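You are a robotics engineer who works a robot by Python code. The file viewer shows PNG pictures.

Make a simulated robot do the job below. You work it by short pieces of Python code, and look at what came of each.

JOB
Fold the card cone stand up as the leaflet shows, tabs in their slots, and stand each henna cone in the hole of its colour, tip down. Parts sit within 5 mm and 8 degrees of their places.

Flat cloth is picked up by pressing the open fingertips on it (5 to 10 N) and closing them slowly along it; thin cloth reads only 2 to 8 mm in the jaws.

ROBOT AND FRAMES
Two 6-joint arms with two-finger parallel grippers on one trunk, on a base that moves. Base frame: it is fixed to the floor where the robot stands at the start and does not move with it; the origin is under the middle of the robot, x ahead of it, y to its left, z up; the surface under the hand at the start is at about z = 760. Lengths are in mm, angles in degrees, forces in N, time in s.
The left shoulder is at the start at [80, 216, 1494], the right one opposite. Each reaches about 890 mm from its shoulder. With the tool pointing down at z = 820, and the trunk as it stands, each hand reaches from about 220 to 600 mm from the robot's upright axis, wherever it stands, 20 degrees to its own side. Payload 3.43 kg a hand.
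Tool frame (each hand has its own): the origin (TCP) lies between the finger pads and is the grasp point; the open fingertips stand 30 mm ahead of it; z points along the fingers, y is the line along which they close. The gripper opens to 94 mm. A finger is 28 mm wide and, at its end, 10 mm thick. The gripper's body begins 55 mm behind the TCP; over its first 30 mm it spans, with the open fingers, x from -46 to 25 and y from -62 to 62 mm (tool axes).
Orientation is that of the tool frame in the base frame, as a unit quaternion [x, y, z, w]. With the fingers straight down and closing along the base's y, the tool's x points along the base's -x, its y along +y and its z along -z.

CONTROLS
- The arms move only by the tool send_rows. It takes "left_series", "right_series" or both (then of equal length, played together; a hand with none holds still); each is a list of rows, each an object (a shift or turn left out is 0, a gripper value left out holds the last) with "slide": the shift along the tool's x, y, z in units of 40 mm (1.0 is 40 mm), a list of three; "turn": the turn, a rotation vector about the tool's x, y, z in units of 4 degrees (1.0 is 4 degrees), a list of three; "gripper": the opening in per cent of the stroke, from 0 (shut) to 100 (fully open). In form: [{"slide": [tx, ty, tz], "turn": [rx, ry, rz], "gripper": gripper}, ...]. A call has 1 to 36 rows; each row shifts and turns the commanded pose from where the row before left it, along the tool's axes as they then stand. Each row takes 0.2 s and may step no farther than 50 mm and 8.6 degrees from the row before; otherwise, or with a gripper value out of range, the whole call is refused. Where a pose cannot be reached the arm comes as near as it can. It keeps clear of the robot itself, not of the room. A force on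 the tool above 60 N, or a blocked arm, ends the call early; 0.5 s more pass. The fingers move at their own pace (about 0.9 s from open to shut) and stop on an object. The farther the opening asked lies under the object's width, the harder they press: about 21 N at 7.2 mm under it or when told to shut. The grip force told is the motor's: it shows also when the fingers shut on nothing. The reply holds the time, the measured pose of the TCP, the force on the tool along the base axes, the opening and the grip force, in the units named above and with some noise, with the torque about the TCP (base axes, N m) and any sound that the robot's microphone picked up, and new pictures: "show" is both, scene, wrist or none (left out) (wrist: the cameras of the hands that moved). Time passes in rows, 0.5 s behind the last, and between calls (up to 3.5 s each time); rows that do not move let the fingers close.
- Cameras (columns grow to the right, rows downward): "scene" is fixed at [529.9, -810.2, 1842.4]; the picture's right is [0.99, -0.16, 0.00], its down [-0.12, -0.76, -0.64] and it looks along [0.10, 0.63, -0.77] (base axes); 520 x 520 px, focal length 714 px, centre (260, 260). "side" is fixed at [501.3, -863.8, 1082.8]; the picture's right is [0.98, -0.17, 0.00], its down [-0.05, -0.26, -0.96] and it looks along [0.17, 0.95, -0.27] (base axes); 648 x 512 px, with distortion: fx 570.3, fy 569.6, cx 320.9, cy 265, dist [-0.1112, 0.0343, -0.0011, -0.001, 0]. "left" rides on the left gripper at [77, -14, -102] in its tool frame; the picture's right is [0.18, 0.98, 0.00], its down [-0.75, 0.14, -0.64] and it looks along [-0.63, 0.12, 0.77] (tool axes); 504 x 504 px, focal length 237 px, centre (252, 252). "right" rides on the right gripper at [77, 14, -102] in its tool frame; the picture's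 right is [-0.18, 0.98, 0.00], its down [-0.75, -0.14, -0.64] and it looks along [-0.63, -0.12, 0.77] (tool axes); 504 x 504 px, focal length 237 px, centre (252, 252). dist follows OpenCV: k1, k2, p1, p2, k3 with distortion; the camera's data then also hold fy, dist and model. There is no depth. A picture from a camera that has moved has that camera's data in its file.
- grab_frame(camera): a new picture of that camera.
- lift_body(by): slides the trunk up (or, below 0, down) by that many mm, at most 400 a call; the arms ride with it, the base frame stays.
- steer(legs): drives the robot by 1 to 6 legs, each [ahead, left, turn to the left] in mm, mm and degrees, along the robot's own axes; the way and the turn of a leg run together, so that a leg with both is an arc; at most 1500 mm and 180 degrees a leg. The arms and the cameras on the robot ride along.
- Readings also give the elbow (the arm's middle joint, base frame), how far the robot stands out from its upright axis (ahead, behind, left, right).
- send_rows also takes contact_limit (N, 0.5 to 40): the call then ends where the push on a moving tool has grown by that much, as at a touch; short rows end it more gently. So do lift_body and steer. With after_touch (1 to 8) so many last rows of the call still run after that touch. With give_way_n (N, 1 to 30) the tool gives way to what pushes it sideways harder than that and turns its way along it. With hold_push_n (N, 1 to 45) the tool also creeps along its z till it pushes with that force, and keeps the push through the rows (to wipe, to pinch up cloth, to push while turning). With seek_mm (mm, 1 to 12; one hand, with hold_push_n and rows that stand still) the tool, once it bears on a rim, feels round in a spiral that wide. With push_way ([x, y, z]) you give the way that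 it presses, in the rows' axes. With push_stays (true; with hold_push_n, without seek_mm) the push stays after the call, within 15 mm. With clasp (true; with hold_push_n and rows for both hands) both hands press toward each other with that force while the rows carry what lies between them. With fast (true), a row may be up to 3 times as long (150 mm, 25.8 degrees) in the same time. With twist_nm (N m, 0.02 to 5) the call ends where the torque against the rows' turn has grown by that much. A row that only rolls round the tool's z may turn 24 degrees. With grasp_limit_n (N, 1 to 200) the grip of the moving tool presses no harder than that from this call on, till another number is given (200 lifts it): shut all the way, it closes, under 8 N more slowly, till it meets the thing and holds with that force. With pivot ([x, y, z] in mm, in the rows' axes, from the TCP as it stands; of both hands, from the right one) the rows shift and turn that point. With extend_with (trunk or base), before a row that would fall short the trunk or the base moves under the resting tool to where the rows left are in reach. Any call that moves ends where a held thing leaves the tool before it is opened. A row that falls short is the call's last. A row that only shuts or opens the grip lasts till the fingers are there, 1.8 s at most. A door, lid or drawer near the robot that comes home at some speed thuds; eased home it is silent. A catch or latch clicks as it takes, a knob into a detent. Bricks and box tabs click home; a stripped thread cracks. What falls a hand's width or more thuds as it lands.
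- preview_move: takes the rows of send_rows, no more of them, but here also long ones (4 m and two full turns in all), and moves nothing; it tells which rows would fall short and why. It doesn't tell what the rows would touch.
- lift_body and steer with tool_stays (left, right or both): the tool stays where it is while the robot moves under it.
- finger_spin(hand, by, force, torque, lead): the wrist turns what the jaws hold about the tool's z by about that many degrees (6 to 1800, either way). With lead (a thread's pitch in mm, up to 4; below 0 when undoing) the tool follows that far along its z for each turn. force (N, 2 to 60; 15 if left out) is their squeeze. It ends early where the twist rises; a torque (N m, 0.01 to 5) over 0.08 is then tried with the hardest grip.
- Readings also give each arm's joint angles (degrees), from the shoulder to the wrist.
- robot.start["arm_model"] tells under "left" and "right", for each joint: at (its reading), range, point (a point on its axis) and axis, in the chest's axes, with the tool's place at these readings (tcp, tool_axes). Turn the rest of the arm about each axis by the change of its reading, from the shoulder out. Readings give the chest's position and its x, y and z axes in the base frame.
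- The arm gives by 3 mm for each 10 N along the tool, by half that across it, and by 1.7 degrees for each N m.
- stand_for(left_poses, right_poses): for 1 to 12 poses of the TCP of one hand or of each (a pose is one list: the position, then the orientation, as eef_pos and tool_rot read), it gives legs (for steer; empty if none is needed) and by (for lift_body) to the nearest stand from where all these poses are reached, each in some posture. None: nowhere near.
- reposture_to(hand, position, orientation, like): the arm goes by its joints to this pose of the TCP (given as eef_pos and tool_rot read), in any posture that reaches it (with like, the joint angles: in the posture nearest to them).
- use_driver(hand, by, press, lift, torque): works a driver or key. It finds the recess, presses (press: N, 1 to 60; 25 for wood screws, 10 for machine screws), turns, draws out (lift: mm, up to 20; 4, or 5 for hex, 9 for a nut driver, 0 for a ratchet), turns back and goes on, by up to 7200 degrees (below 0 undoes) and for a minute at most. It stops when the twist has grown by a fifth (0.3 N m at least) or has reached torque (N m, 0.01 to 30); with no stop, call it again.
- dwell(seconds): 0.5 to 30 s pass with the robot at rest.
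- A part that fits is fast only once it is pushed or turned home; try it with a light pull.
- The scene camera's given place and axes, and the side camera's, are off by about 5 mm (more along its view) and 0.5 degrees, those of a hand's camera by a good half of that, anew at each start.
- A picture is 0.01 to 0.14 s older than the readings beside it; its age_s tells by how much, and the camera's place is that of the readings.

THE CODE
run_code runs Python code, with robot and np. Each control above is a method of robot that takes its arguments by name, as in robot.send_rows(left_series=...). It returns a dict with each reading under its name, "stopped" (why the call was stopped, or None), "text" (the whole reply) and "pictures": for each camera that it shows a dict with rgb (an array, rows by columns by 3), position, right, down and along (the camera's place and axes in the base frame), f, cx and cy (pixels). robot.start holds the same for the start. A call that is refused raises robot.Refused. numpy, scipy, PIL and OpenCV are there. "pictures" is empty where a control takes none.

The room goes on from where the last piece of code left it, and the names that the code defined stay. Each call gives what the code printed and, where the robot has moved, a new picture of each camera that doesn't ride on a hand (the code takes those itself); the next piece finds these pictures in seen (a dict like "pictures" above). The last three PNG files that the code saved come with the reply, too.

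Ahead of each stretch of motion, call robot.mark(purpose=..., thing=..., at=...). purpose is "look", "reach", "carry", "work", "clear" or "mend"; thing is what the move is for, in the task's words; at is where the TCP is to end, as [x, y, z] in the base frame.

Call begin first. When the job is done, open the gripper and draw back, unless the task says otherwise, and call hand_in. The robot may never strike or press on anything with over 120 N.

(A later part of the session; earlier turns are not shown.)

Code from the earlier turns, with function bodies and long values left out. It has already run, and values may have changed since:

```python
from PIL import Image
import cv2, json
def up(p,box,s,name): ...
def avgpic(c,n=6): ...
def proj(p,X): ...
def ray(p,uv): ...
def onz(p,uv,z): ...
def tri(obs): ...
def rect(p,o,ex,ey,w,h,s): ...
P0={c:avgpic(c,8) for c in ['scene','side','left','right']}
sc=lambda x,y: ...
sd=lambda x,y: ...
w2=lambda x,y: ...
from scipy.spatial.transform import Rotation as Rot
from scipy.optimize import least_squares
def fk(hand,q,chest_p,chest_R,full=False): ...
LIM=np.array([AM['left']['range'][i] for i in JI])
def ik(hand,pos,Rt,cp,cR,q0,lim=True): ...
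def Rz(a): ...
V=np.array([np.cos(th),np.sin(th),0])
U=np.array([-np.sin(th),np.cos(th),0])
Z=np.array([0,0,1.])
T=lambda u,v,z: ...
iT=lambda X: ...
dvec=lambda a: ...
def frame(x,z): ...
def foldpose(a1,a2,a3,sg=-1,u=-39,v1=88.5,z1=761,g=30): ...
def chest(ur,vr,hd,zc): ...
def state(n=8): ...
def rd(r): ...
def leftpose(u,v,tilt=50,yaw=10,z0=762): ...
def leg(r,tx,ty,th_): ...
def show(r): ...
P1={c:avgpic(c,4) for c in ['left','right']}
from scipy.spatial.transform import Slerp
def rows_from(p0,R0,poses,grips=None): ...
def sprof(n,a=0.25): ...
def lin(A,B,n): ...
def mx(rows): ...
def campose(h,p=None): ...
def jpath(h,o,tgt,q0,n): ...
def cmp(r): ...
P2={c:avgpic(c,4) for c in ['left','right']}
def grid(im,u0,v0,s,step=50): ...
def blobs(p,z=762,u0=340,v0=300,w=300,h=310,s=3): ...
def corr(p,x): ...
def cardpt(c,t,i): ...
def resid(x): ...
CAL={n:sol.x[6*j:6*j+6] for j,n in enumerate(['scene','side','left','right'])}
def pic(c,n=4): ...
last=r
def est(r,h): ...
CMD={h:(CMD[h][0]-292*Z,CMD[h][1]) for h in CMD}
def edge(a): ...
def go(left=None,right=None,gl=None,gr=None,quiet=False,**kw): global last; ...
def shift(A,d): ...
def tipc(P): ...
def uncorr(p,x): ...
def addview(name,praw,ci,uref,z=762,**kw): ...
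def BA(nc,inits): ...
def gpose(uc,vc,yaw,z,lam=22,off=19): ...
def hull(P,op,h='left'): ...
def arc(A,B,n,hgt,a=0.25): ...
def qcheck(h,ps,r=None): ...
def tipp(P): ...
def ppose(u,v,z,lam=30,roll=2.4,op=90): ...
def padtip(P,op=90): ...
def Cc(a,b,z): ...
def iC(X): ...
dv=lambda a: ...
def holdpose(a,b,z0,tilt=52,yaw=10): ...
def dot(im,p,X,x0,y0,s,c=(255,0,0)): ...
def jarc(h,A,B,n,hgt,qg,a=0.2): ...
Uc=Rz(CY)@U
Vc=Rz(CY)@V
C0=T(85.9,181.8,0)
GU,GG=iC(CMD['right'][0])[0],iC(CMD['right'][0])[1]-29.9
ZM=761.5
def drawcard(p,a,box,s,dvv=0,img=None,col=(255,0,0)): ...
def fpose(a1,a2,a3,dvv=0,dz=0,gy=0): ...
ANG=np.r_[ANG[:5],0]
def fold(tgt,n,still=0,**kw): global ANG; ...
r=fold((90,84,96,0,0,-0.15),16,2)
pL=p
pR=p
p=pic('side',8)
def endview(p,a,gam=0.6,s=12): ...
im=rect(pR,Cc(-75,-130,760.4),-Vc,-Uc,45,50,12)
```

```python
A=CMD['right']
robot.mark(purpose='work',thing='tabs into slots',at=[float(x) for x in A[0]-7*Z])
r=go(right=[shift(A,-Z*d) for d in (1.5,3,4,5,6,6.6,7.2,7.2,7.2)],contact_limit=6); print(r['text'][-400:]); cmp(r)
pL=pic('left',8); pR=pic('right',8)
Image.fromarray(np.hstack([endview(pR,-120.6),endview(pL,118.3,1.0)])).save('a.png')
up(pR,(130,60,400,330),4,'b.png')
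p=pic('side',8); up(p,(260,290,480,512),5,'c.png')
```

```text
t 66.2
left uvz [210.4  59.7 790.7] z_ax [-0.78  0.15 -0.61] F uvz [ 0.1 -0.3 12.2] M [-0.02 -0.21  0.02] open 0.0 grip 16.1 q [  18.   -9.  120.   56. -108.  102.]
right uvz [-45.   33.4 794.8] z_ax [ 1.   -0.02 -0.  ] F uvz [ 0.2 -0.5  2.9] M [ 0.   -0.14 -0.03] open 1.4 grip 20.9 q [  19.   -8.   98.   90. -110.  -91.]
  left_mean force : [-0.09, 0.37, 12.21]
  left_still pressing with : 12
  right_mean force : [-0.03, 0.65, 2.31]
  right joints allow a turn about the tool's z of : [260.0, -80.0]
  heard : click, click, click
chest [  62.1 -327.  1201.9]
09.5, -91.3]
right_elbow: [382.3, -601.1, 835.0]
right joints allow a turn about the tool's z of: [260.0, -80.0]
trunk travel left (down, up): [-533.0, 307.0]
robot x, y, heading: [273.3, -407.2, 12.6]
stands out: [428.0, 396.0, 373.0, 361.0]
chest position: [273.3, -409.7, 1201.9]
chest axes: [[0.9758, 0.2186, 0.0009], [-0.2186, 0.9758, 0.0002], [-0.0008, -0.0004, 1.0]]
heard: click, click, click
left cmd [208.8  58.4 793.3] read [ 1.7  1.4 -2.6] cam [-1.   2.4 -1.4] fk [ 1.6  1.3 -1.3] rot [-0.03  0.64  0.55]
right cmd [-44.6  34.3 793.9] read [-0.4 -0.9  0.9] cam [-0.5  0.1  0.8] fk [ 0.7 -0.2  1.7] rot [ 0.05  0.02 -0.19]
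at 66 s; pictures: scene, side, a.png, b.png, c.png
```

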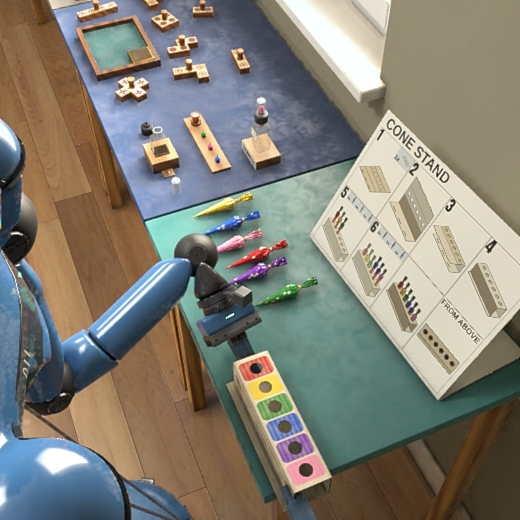

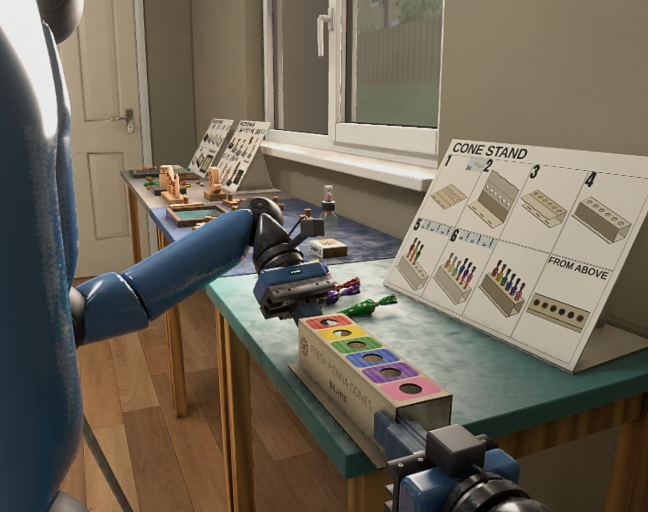

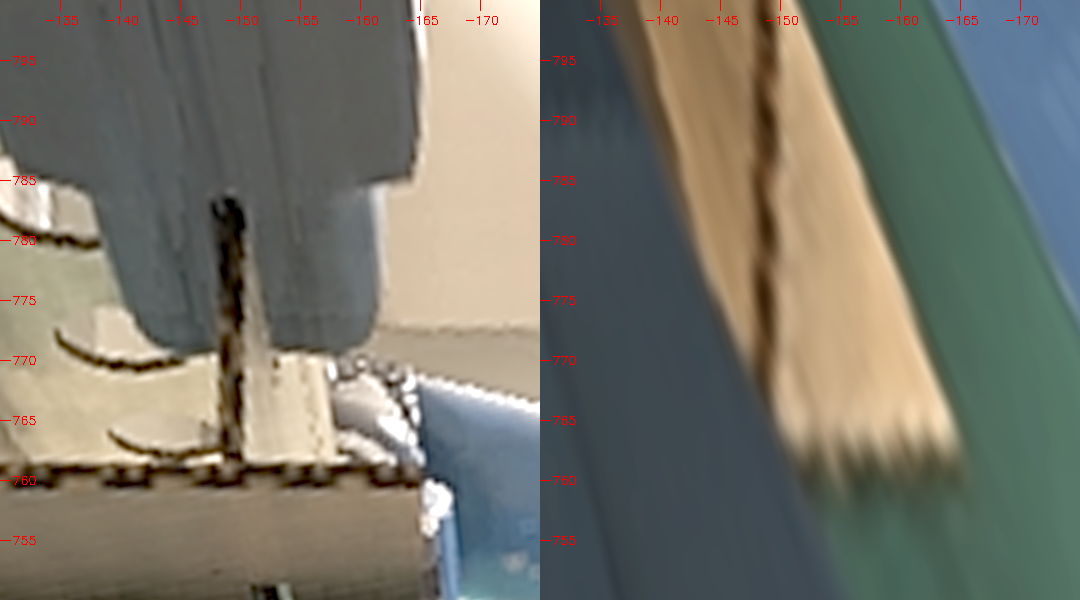

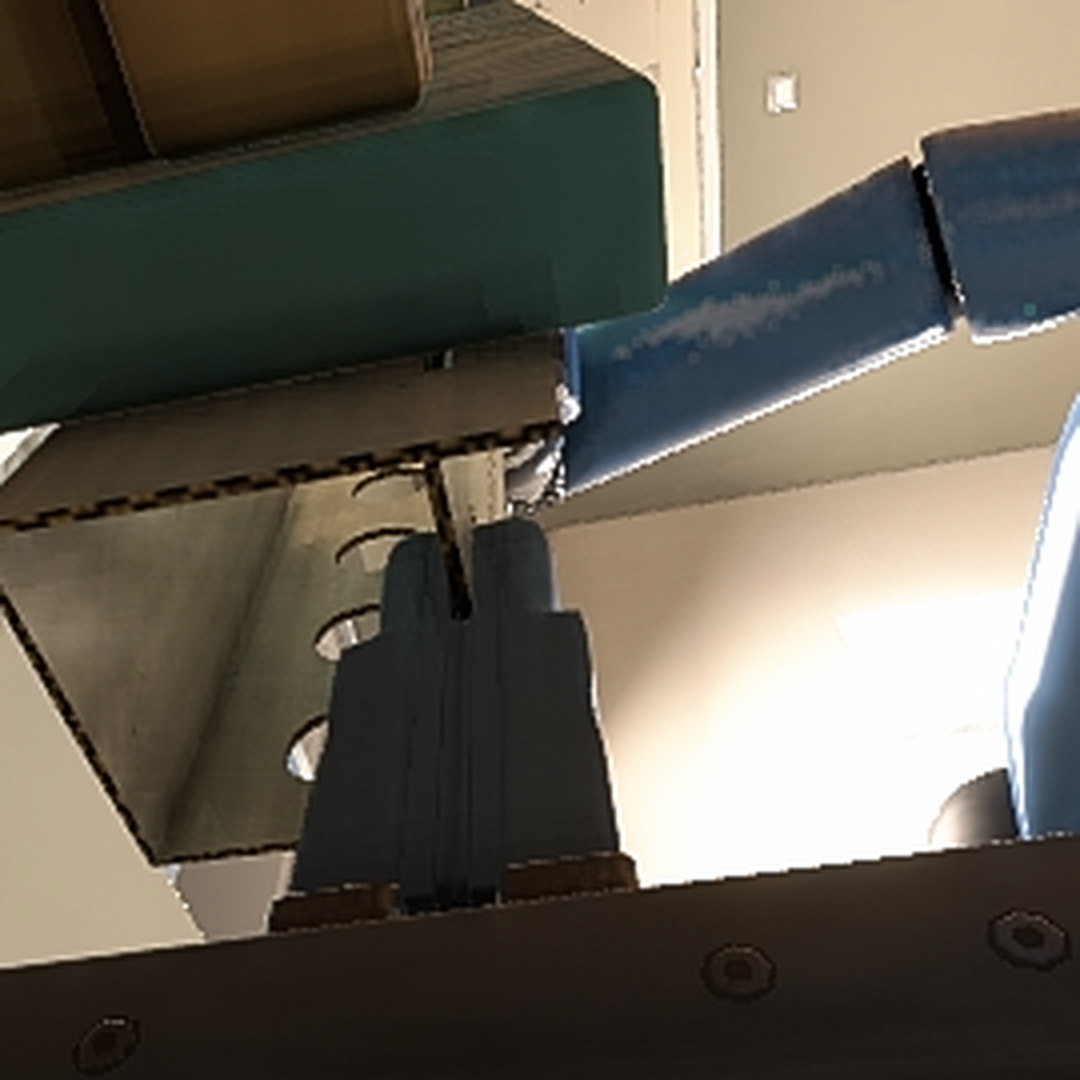

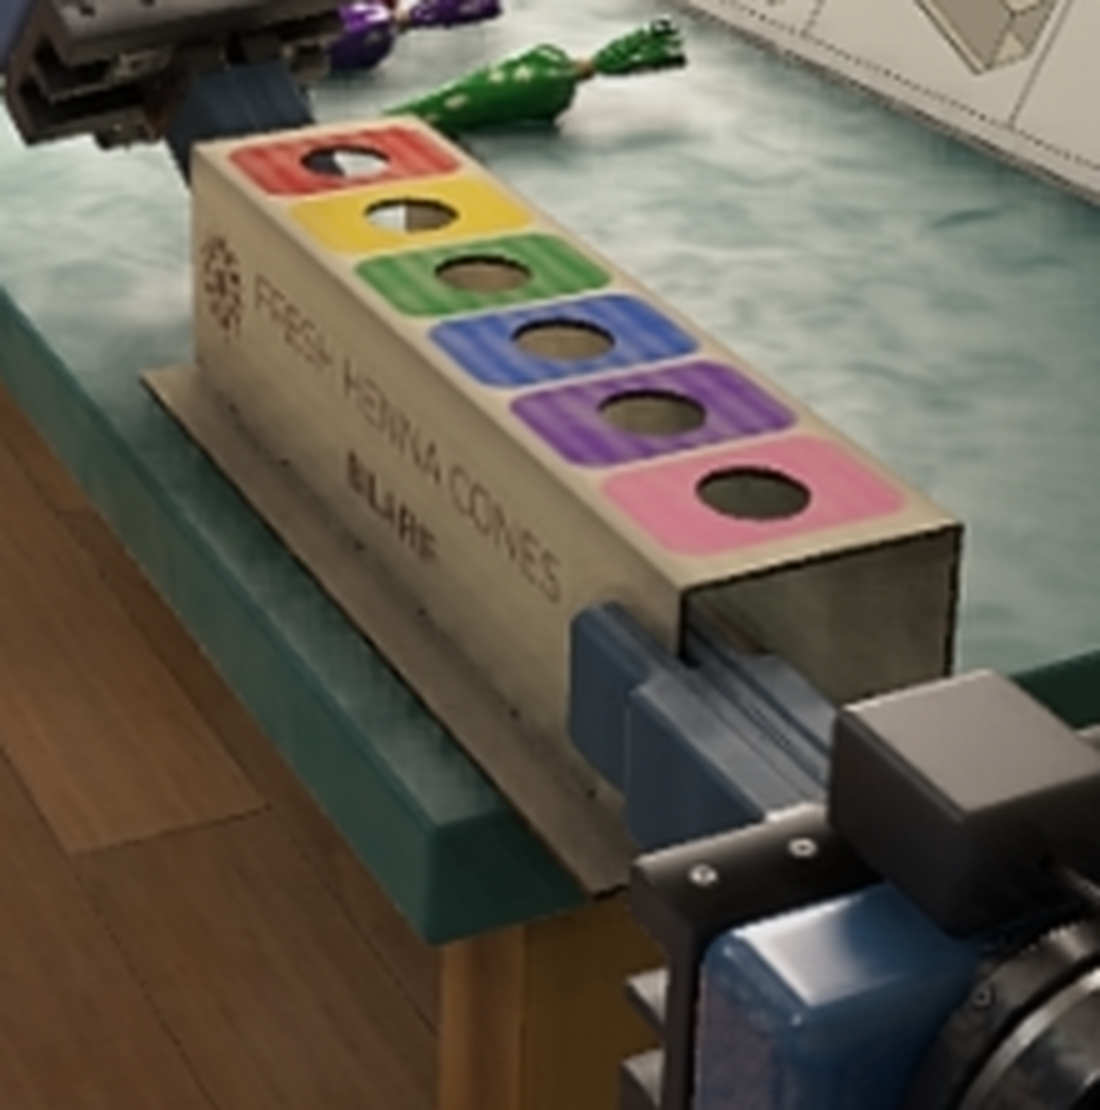

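```python
A=CMD['right']
robot.mark(purpose='work',thing='tabs, light pull',at=[float(x) for x in A[0]+4*Z])
r=go(right=[shift(A,Z*d) for d in (2,4,4,4)],contact_limit=6); cmp(r)
pR=pic('right',8); pL=pic('left',8)
Image.fromarray(np.hstack([endview(pR,-120.6),endview(pL,118.3,1.0)])).save('a.png')
p=pic('side',8); up(p,(260,290,480,512),5,'c.png')
```

```text
t 67.2
left uvz [210.5  59.8 790.8] z_ax [-0.78  0.15 -0.61] F uvz [ 0.1  0.  12. ] M [-0.03 -0.17 -0.01] open 0.0 grip 15.6 q [  18.   -9.  120.   56. -108.  102.]
right uvz [-45.   34.7 797.2] z_ax [ 1.   -0.02 -0.01] F uvz [ 2.2 -0.2 -2.4] M [ 0.12 -0.41  0.04] open 1.4 grip 21.3 q [  19.   -8.   98.   89. -110.  -90.]
  left_mean force : [0.1, -0.36, 11.99]
  left_still pressing with : 12
  right_mean force : [-0.18, 2.69, -2.37]
  right joints allow a turn about the tool's z of : [260.0, -80.0]
chest [  62.3 -326.8 1201.8]
left cmd [208.8  58.4 793.3] read [ 1.8  1.4 -2.5] cam [-0.9  2.5 -1.4] fk [ 1.7  1.4 -1.5] rot [-0.06  0.66  0.53]
right cmd [-44.6  34.3 797.9] read [-0.4  0.4 -0.7] cam [ 1.2 -0.4  0.4] fk [0.6 0.5 0.7] rot [0.   0.69 0.07]
at 67 s; pictures: scene, side, a.png, c.png
```

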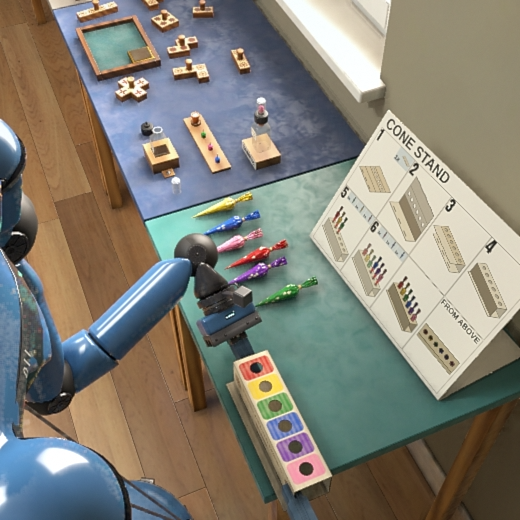

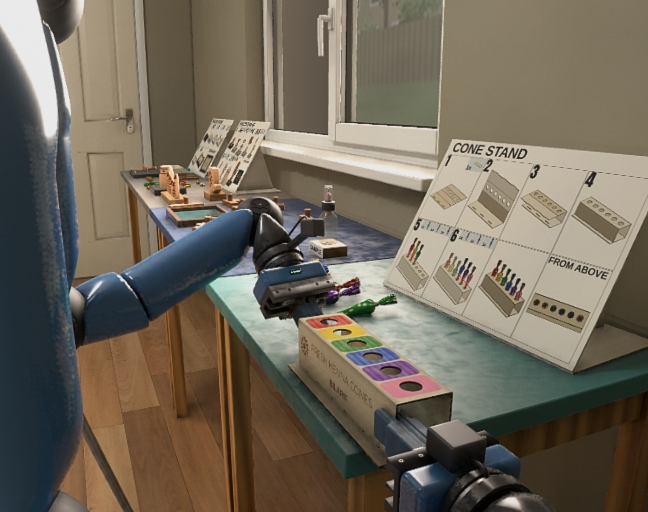

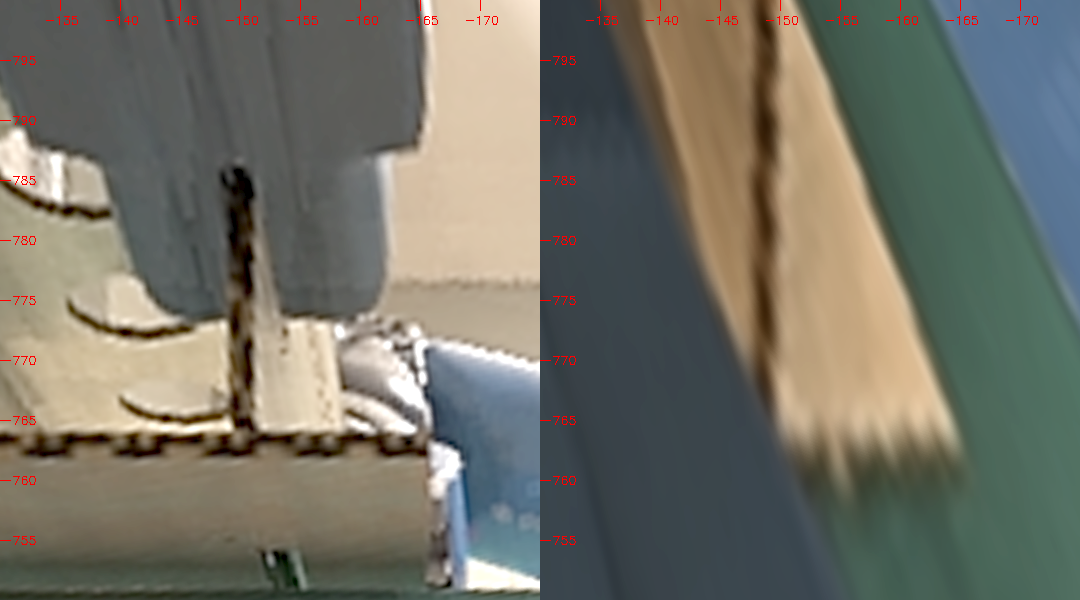

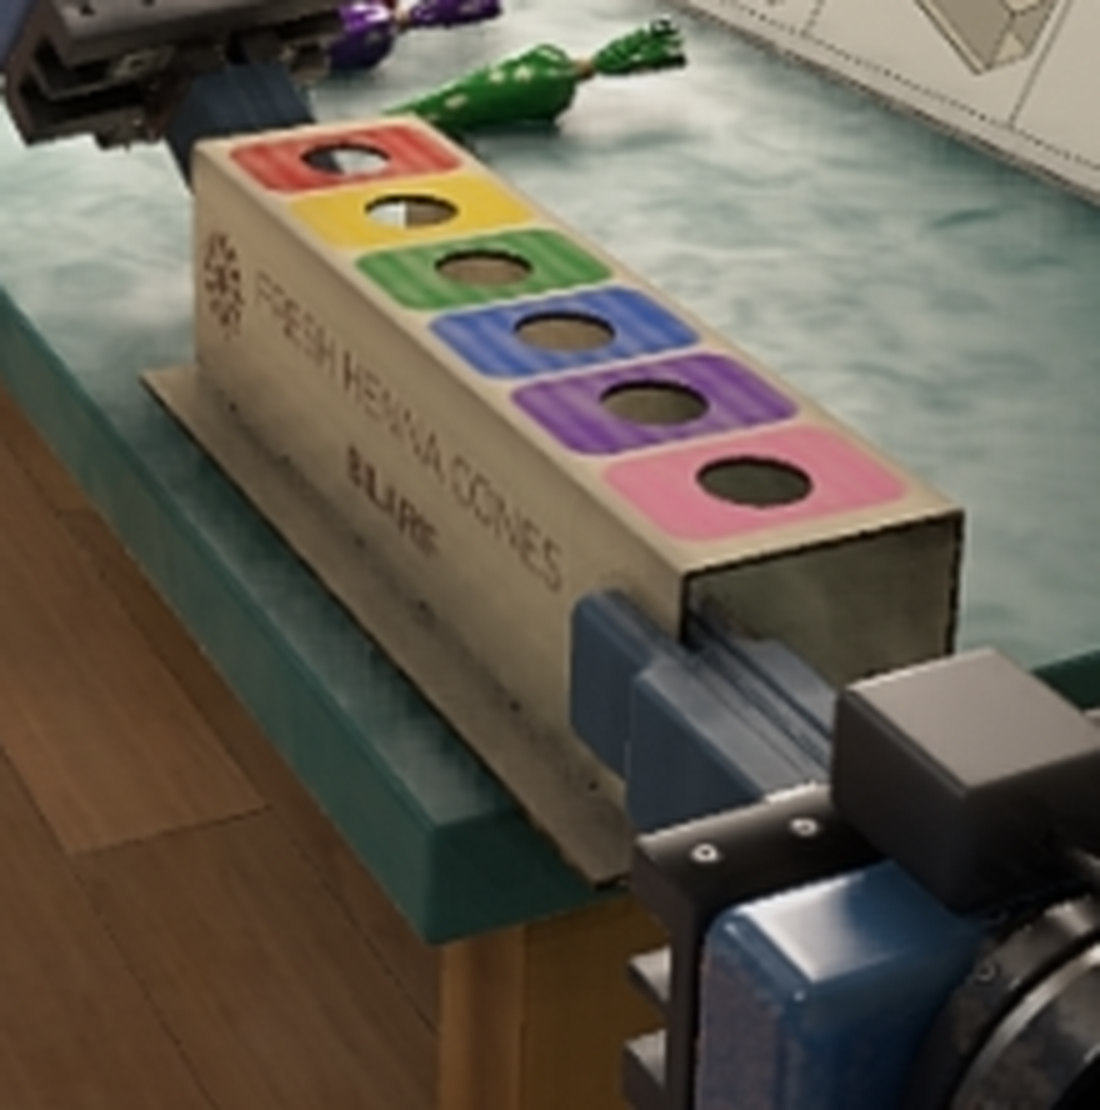

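```python
VS=corr(avgpic('scene',10),CAL['scene']); VD=corr(P0['side'],CAL['side']); VL0=corr(P0['left'],CAL['left']); VL1=corr(P1['left'],CAL['left']); VR2=corr(P2['right'],CAL['right'])
for nm,p in(('a.png',VL0),('b.png',VL1),('c.png',VS)):
    Image.fromarray(grid(rect(p,T(625,280,775),-U,-V,320,230,3.5),625,280,3.5,20)).save(nm)
```

```text
at 67 s; pictures: a.png, b.png, c.png
```

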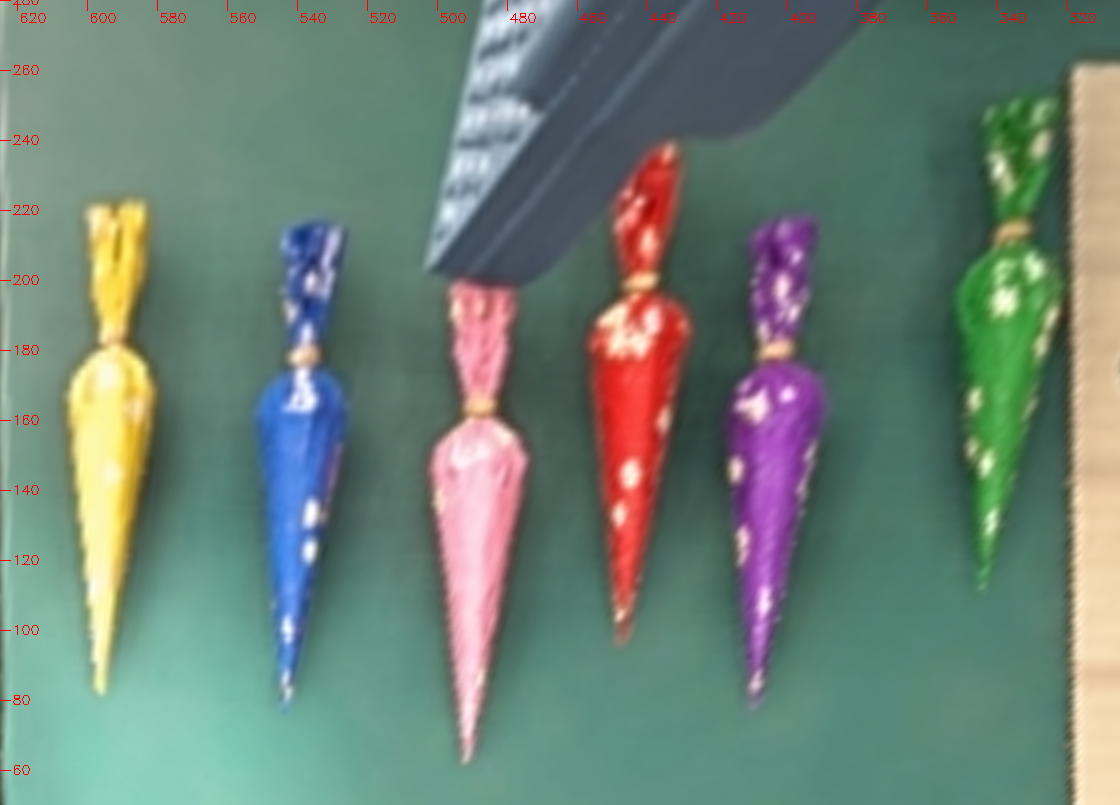

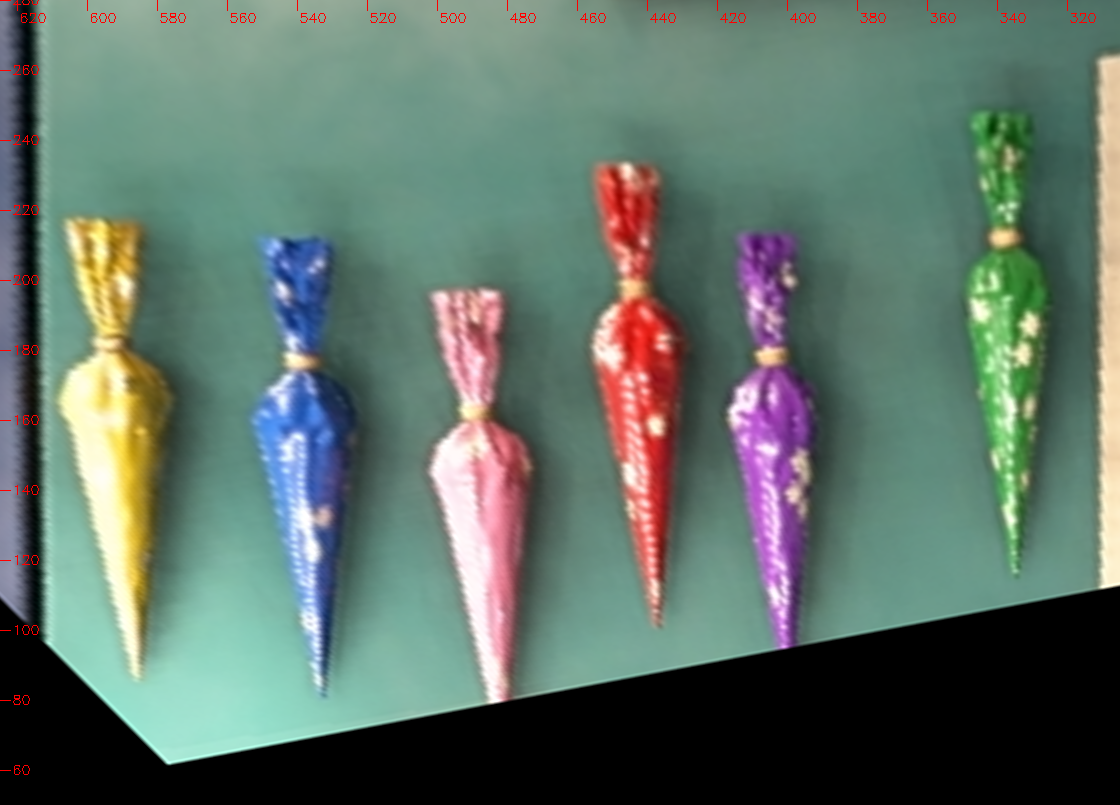

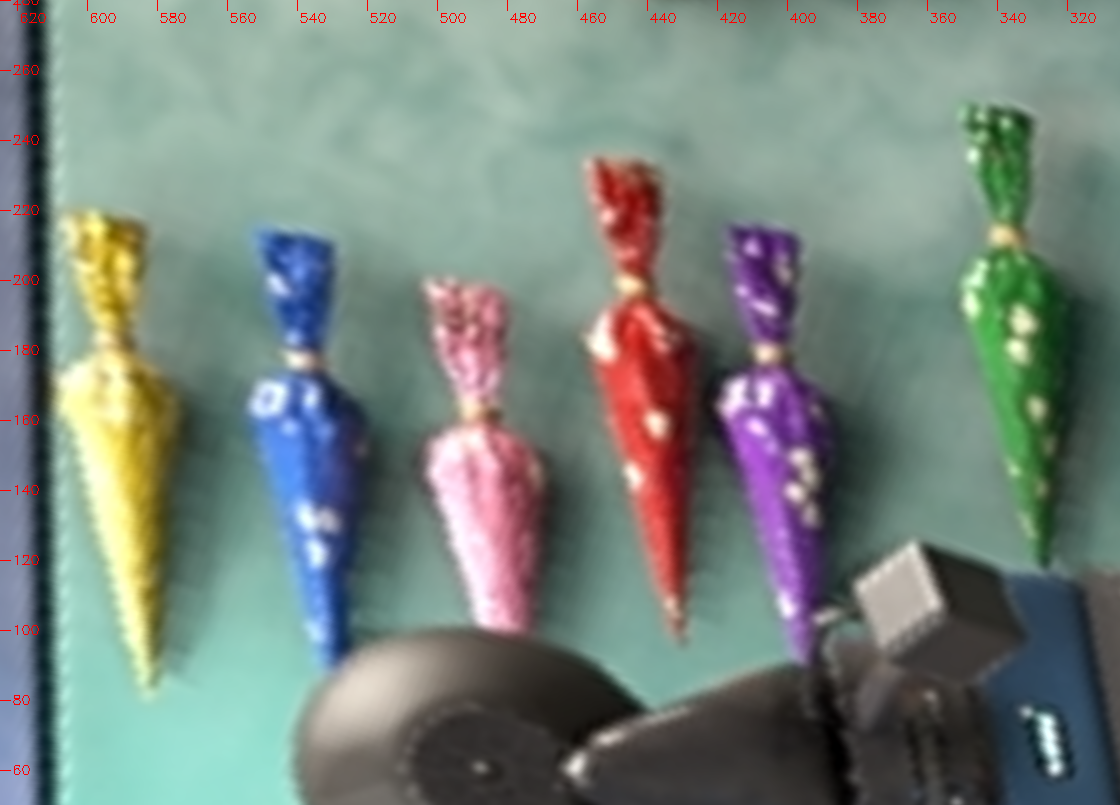

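```python
px=lambda p,x,y:(p,proj(p,T(625-x/3.5,280-y/3.5,775)))
M={'yellow':dict(tip=[(100,695),(137,682),(149,697)],neck=[(114,336),(113,344),(113,338)],end=[(117,203),(104,219),(104,214)]),
'blue':dict(tip=[(285,713),(322,697),None],neck=[(303,355),(302,360),(305,359)],end=[(314,224),(296,237),(295,231)]),
'pink':dict(tip=[(466,765),None,None],neck=[(481,405),(474,411),(479,411)],end=[(483,282),(467,290),(466,283)]),
'red':dict(tip=[(622,645),(658,630),(681,643)],neck=[(642,281),(633,287),(633,285)],end=[None,(627,164),(623,159)]),
'purple':dict(tip=[(754,711),None,None],neck=[(776,349),(771,355),(770,353)],end=[(784,219),(767,233),(763,227)]),
'green':dict(tip=[(982,592),(1016,578),(1045,570)],neck=[(1013,230),(1004,237),(1005,235)],end=[(1021,101),(1002,112),(997,105)])}
CONE={}
for c,m in M.items():
    d={}
    for k,v in m.items():
        ob=[px(p,*xy) for p,xy in zip((VL0,VL1,VS),v) if xy]
        d[k]=iT(tri(ob)[0]) if len(ob)>1 else iT(onz(*ob[0],761.8))
    CONE[c]=d; a=d['neck']-d['tip']; b=d['end']-d['neck']
    print(c,{k:v.round(1).tolist() for k,v in d.items()},'L',np.linalg.norm(a).round(1),np.linalg.norm(b).round(1),'yaw',np.degrees(np.arctan2(a[0],a[1])).round(1),'pitch',np.degrees(np.arcsin(a[2]/np.linalg.norm(a))).round(1))
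up(VD,(250,250,410,330),7,'a.png')
def pickR(lean,yaw=0):
    l=np.radians(lean); return Rz(yaw)@frame(-np.cos(l)*V-np.sin(l)*Z,np.sin(l)*V-np.cos(l)*Z)
def placeR(lean,az): return Rz(az)@pickR(lean+82)
res=[]
for ur,vr in((62,-327),(62,-400),(160,-400),(250,-400),(160,-450)):
  for zc in(1250,1320,1390):
    cp,cR=chest(ur,vr,0,zc)
    for lean in(0,-12):
      qp=[ik('left',T(u,v,790),pickR(lean),cp,cR,np.array([20,20,70,0,-95,-20.]),lim=False) for u,v in((593,200),(338,230),(405,195))]
      if max(e for q,e in qp)>1: continue
      for az in(0,25):
        ql=[ik('left',T(u,59,z),placeR(lean,az),cp,cR,np.array([-30,-10,95,-70,-50,70.]),lim=False) for u,z in((286,884),(96,884),(286,960))]
        Q=np.array([q for q,e in qp+ql]); mg=np.minimum(Q-LIM[:,0],LIM[:,1]-Q).min()
        if mg>3: print(ur,vr,zc,lean,az,'mg',mg.round(),[q.round().astype(int).tolist() for q in Q[[0,1,3,4]]])
```

```text
yellow {'tip': [594.9, 83.3, 761.9], 'neck': [592.1, 182.8, 775.9], 'end': [591.7, 217.8, 779.8]} L 100.6 35.3 yaw -1.6 pitch 8.0
blue {'tip': [540.6, 78.0, 762.0], 'neck': [538.3, 177.7, 775.1], 'end': [536.6, 212.3, 780.6]} L 100.5 35.1 yaw -1.3 pitch 7.5
pink {'tip': [487.1, 62.6, 761.8], 'neck': [488.1, 162.9, 776.2], 'end': [488.7, 197.3, 779.6]} L 101.4 34.5 yaw 0.6 pitch 8.2
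red {'tip': [441.1, 98.5, 761.8], 'neck': [442.8, 198.1, 777.4], 'end': [444.2, 232.9, 778.7]} L 100.8 34.8 yaw 1.0 pitch 8.9
purple {'tip': [402.2, 78.5, 761.8], 'neck': [404.1, 179.0, 776.5], 'end': [404.0, 213.7, 780.0]} L 101.5 34.9 yaw 1.1 pitch 8.3
green {'tip': [335.1, 115.7, 763.3], 'neck': [337.3, 212.6, 776.8], 'end': [337.4, 247.8, 780.0]} L 97.8 35.4 yaw 1.3 pitch 8.0
62 -327 1250 0 25 mg 4.0 [[35, 33, 69, 0, -102, -35], [7, 22, 87, 0, -109, -7], [-32, -34, 128, -78, -58, 81], [-65, -10, 111, -82, -92, 79]]
62 -327 1320 0 0 mg 14.0 [[35, 33, 55, 0, -89, -35], [7, 20, 76, 0, -97, -7], [5, -39, 117, -49, 6, 48], [-60, -23, 109, -83, -60, 90]]
62 -327 1320 0 25 mg 16.0 [[35, 33, 55, 0, -89, -35], [7, 20, 76, 0, -97, -7], [-32, -33, 114, -86, -57, 95], [-65, -9, 98, -82, -90, 91]]
62 -327 1320 -12 0 mg 8.0 [[33, 44, 36, -6, -90, -32], [7, 28, 63, -1, -103, -7], [4, -39, 125, 15, -16, -15], [-58, -23, 116, -65, -62, 74]]
62 -327 1320 -12 25 mg 9.0 [[33, 44, 36, -6, -90, -32], [7, 28, 63, -1, -103, -7], [-29, -33, 122, -66, -56, 77], [-63, -10, 106, -70, -91, 84]]
62 -327 1390 0 25 mg 27.0 [[35, 40, 31, 0, -71, -35], [7, 22, 61, 0, -83, -7], [-32, -29, 99, -93, -57, 108], [-65, -7, 82, -82, -88, 104]]
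62 -400 1250 0 0 mg 9.0 [[31, 47, 43, 0, -90, -31], [6, 34, 67, 0, -101, -6], [3, -29, 125, 11, -14, -11], [-46, -16, 117, -70, -49, 69]]
62 -400 1250 0 25 mg 11.0 [[31, 47, 43, 0, -90, -31], [6, 34, 67, 0, -101, -6], [-22, -23, 122, -72, -49, 72], [-54, -4, 105, -80, -81, 77]]
160 -400 1250 0 0 mg 10.0 [[23, 36, 63, 0, -99, -23], [-4, 34, 67, 0, -101, 4], [-27, -25, 123, -60, -31, 60], [-58, -4, 105, -74, -61, 72]]
160 -400 1250 0 25 mg 10.0 [[23, 36, 63, 0, -99, -23], [-4, 34, 67, 0, -101, 4], [-42, -15, 115, -77, -69, 75], [-62, 9, 90, -82, -88, 80]]
160 -400 1250 -12 0 mg 4.0 [[21, 46, 45, -4, -102, -22], [-4, 43, 50, 1, -105, 4], [-26, -23, 129, -36, -44, 37], [-56, -2, 111, -58, -67, 58]]
160 -400 1250 -12 25 mg 4.0 [[21, 46, 45, -4, -102, -22], [-4, 43, 50, 1, -105, 4], [-40, -13, 122, -62, -74, 63], [-60, 10, 96, -70, -91, 73]]
160 -400 1320 0 0 mg 22.0 [[23, 37, 48, 0, -86, -23], [-4, 34, 54, 0, -88, 4], [-27, -24, 110, -81, -27, 84], [-58, -4, 92, -81, -58, 86]]
160 -400 1320 0 25 mg 22.0 [[23, 37, 48, 0, -86, -23], [-4, 34, 54, 0, -88, 4], [-42, -14, 102, -82, -67, 89], [-62, 10, 76, -82, -86, 93]]
250 -400 1250 0 0 mg 10.0 [[14, 31, 72, 0, -103, -14], [-13, 37, 63, 0, -99, 13], [-46, -16, 117, -70, -49, 69], [-65, 9, 91, -77, -67, 76]]
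250 -400 1250 0 25 mg 10.0 [[14, 31, 72, 0, -103, -14], [-13, 37, 63, 0, -99, 13], [-54, -4, 105, -80, -81, 77], [-67, 23, 70, -82, -92, 87]]
250 -400 1250 -12 0 mg 4.0 [[13, 39, 57, -3, -108, -13], [-12, 47, 43, 3, -102, 12], [-44, -14, 123, -51, -58, 51], [-63, 10, 97, -62, -72, 64]]
250 -400 1250 -12 25 mg 4.0 [[13, 39, 57, -3, -108, -13], [-12, 47, 43, 3, -102, 12], [-52, -3, 112, -67, -85, 68], [-66, 23, 78, -70, -94, 80]]
250 -400 1320 0 0 mg 22.0 [[14, 31, 60, 0, -91, -14], [-13, 38, 48, 0, -86, 13], [-46, -16, 104, -81, -46, 85], [-65, 9, 77, -83, -64, 90]]
250 -400 1320 0 25 mg 22.0 [[14, 31, 60, 0, -91, -14], [-13, 38, 48, 0, -86, 13], [-54, -4, 93, -82, -79, 90], [-67, 26, 53, -82, -90, 101]]
160 -450 1250 0 0 mg 16.0 [[21, 48, 42, 0, -90, -21], [-4, 45, 47, 0, -92, 4], [-22, -18, 118, -51, -28, 50], [-51, 1, 100, -72, -54, 70]]
160 -450 1250 0 25 mg 16.0 [[21, 48, 42, 0, -90, -21], [-4, 45, 47, 0, -92, 4], [-36, -9, 110, -75, -63, 73], [-56, 13, 84, -81, -82, 81]]
at 67 s; pictures: a.png
```

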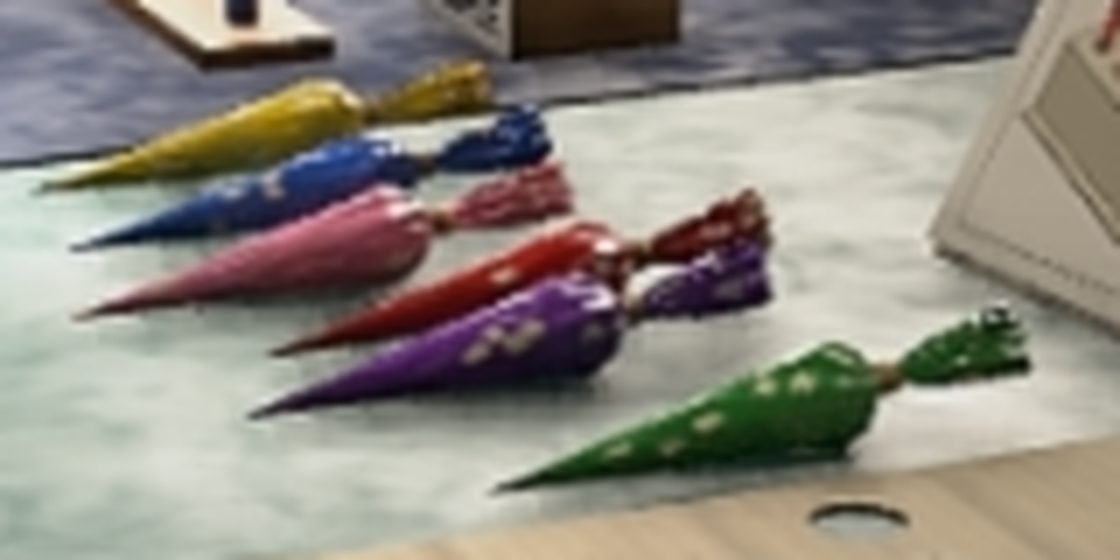

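```python
o=rd(last)
CMD['left']=(np.array(last['left_eef_pos'])-0.0*Z,CMD['left'][1])
A=CMD['left']; zt=A[1][:,2]
L1=shift(A,-52*zt+4*Z)
L2=(T(395,120,885),Rot.from_matrix([A[1],pickR(22)]).mean().as_matrix())
pl=[shift(A,4*Z),shift(A,4*Z-10*zt),shift(A,4*Z-28*zt),L1]
sl=Slerp([0,1],Rot.from_matrix([A[1],L2[1]])); w=np.array([1,1,1,1,1,1,1,1,.9,.7,.5,.3,.1]); ss=np.cumsum(w)/w.sum()
d0=-zt*np.linalg.norm(L2[0]-L1[0])*0.4
for s in ss: pl.append(((1-s)**2*L1[0]+2*s*(1-s)*(L1[0]+d0)+s*s*L2[0],sl(min(s,1)).as_matrix()))
qs=qcheck('left',pl); print(mx(rows_from(*A,pl)))
Rr_=Rz(0.14-1.0); Cn=T(190.75,179.09,0)
B0=CMD['right']; Bup=shift(B0,-0.8*Z)
Bend=(Cn+Rr_@(Bup[0]-C0),Rr_@Bup[1]); Bdn=shift(Bend,-1.9*Z)
pr=[Bup]*4+lin(Bup,Bend,11)+[shift(Bend,-1*Z),Bdn]
print(len(pl),len(pr),iT(Bdn[0])); qcheck('right',pr)
for a,b in zip(pl,pr):
    H=hull(a,0); print('left min u',H[:,0].min().round(),'min z',H[:,2].min().round(),'stand end',(iT(b[0])[0]+127.9+120.6).round())
```

```text
left qmin [  18.   -9.  116.   34. -139.   44.    0.] qmax [  29.   19.  125.   59. -109.  105.    0.]
(np.float64(24.00057370365941), np.float64(5.662073236477256))
17 17 [ 62.48  29.63 795.2 ]
right qmin [  -2.  -12.   98.   90. -110.  -91.    0.] qmax [ 19.  -9. 101.  90. -88. -91.   0.]
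left min u 177.0 min z 765.0 stand end 204.0
left min u 185.0 min z 771.0 stand end 204.0
left min u 199.0 min z 783.0 stand end 204.0
left min u 217.0 min z 797.0 stand end 204.0
left min u 228.0 min z 804.0 stand end 206.0
left min u 240.0 min z 810.0 stand end 213.0
left min u 253.0 min z 816.0 stand end 225.0
left min u 265.0 min z 822.0 stand end 238.0
left min u 279.0 min z 827.0 stand end 251.0
left min u 286.0 min z 832.0 stand end 264.0
left min u 294.0 min z 837.0 stand end 277.0
left min u 304.0 min z 841.0 stand end 290.0
left min u 314.0 min z 845.0 stand end 302.0
left min u 323.0 min z 848.0 stand end 309.0
left min u 330.0 min z 849.0 stand end 311.0
left min u 334.0 min z 851.0 stand end 311.0
left min u 335.0 min z 851.0 stand end 311.0
at 67 s; pictures: none, as the robot has not moved
```

```python
def pose_wrist(h,pos,qw,o):
    s=least_squares(lambda q:fk(h,np.r_[q,qw],o['cp'],o['cR'])[0]-pos,o[h+'_q'][:3]); return fk(h,np.r_[s.x,qw],o['cp'],o['cR']),np.r_[s.x,qw]
L2,q2=pose_wrist('left',T(410,150,860),[28,-100,40],o); print(q2.round())
pl=[shift(A,4*Z),shift(A,4*Z-10*zt),shift(A,4*Z-28*zt),L1]
q1,_=ik('left',*L1,o['cp'],o['cR'],o['left_q'],lim=False); print(q1.round())
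d0=-zt*60
for s in ss:
    pos=(1-s)**2*L1[0]+2*s*(1-s)*(L1[0]+d0)+s*s*L2[0]
    pl.append(pose_wrist('left',pos,q1[3:]+(q2[3:]-q1[3:])*s,o)[0])
qs=qcheck('left',pl); print(mx(rows_from(*A,pl)))
for a,b in zip(pl,pr):
    H=hull(a,0); lo=H[H[:,2]<835]; print('left min u below 835',lo[:,0].min().round() if len(lo) else None,'min z',H[:,2].min().round(),'stand end',(iT(b[0])[0]+127.9+120.6).round())
```

```text
[  31.    3.  128.   28. -100.   40.]
[  26.   -6.  123.   59. -118.  105.]
left qmin [  18.   -9.  120.   28. -118.   40.    0.] qmax [  32.    3.  136.   59. -100.  105.    0.]
(np.float64(24.00057370365941), np.float64(8.298563702785055))
left min u below 835 177.0 min z 765.0 stand end 204.0
left min u below 835 185.0 min z 771.0 stand end 204.0
left min u below 835 199.0 min z 783.0 stand end 204.0
left min u below 835 217.0 min z 797.0 stand end 204.0
left min u below 835 227.0 min z 802.0 stand end 206.0
left min u below 835 239.0 min z 807.0 stand end 213.0
left min u below 835 252.0 min z 811.0 stand end 225.0
left min u below 835 267.0 min z 816.0 stand end 238.0
left min u below 835 283.0 min z 819.0 stand end 251.0
left min u below 835 301.0 min z 823.0 stand end 264.0
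left min u below 835 320.0 min z 826.0 stand end 277.0
left min u below 835 340.0 min z 829.0 stand end 290.0
left min u below 835 360.0 min z 831.0 stand end 302.0
left min u below 835 376.0 min z 830.0 stand end 309.0
left min u below 835 388.0 min z 829.0 stand end 311.0
left min u below 835 390.0 min z 828.0 stand end 311.0
left min u below 835 393.0 min z 828.0 stand end 311.0
at 67 s; pictures: none, as the robot has not moved
```

```python
qa,_=ik('left',*A,o['cp'],o['cR'],o['left_q'],lim=False)
pl=[shift(A,4*Z)]
for d,dq in((10,-1.5),(28,-3),(52,-3)): pl.append(pose_wrist('left',A[0]+4*Z-d*zt,qa[3:]+[0,dq,0],o)[0])
qw1=qa[3:]+[0,-3,0]
for s in ss:
    pos=(1-s)**2*L1[0]+2*s*(1-s)*(L1[0]+d0)+s*s*L2[0]
    pl.append(pose_wrist('left',pos,qw1+(q2[3:]-qw1)*s,o)[0])
pl+=[pl[-1]]*2; pr=[Bup]*2+pr
qs=qcheck('left',pl); m=mx(rows_from(*A,pl)); print(m)
for P in pl[:5]: print(np.array([iC(P[0]+P[1]@np.array([x,y,30.])) for x in(-14,14) for y in(-10,10)]).round().tolist())
if m[1]<8.6:
    robot.mark(purpose='carry',thing='cone stand',at=[float(x) for x in Bdn[0]])
    r=go(left=pl,right=pr,gl=[None]*7+[34]*12); cmp(r)
    p=pic('side',4); up(p,(240,250,460,470),5,'a.png'); p=pic('right',4); up(p,(0,0,504,330),2,'b.png')
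```

```text
left qmin [  18.  -12.  120.   28. -111.   40.    0.] qmax [  31.    3.  138.   56. -100.  103.    0.]
(np.float64(24.000415431681375), np.float64(7.599149310603684))
[[114.0, -107.0, 765.0], [110.0, -127.0, 765.0], [97.0, -104.0, 787.0], [93.0, -124.0, 787.0]]
[[122.0, -108.0, 772.0], [118.0, -128.0, 771.0], [105.0, -106.0, 793.0], [101.0, -125.0, 793.0]]
[[137.0, -110.0, 783.0], [133.0, -129.0, 782.0], [119.0, -107.0, 804.0], [115.0, -127.0, 803.0]]
[[157.0, -111.0, 798.0], [152.0, -130.0, 796.0], [139.0, -108.0, 819.0], [134.0, -127.0, 817.0]]
[[169.0, -108.0, 806.0], [164.0, -127.0, 801.0], [149.0, -108.0, 826.0], [144.0, -127.0, 821.0]]
t 71.2
left uvz [408.4 147.6 857.6] z_ax [-0.17  0.61 -0.77] F uvz [ 0.1  0.5 -0.8] M [-0.01 -0.01  0.  ] open 34.1 grip 0.1 q [  32.    2.  128.   28. -100.   40.]
right uvz [ 62.6  29.6 794.8] z_ax [ 1.   -0.    0.01] F uvz [-0.6  0.3  2.7] M [0.02 0.41 0.03] open 1.4 grip 21.1 q [ -2. -12. 101.  90. -88. -91.]
  left joints allow a turn about the tool's z of : [210.0, -130.0]
  right joints allow a turn about the tool's z of : [260.0, -80.0]
chest [  61.5 -325.8 1199.8]
left cmd [410. 150. 860.] read [-1.6 -2.4 -2.4] cam [-3.6 -1.  -2.9] fk [-1.1 -1.5 -4.6] rot [ 0.2   0.07 -0.36]
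right cmd [ 62.5  29.6 795.2] read [ 0.1 -0.1 -0.4] cam [ 1.2 -1.1  1.3] fk [ 0.1  0.2 -0.6] rot [-0.01 -0.29  0.22]
at 71 s; pictures: scene, side, a.png, b.png
```

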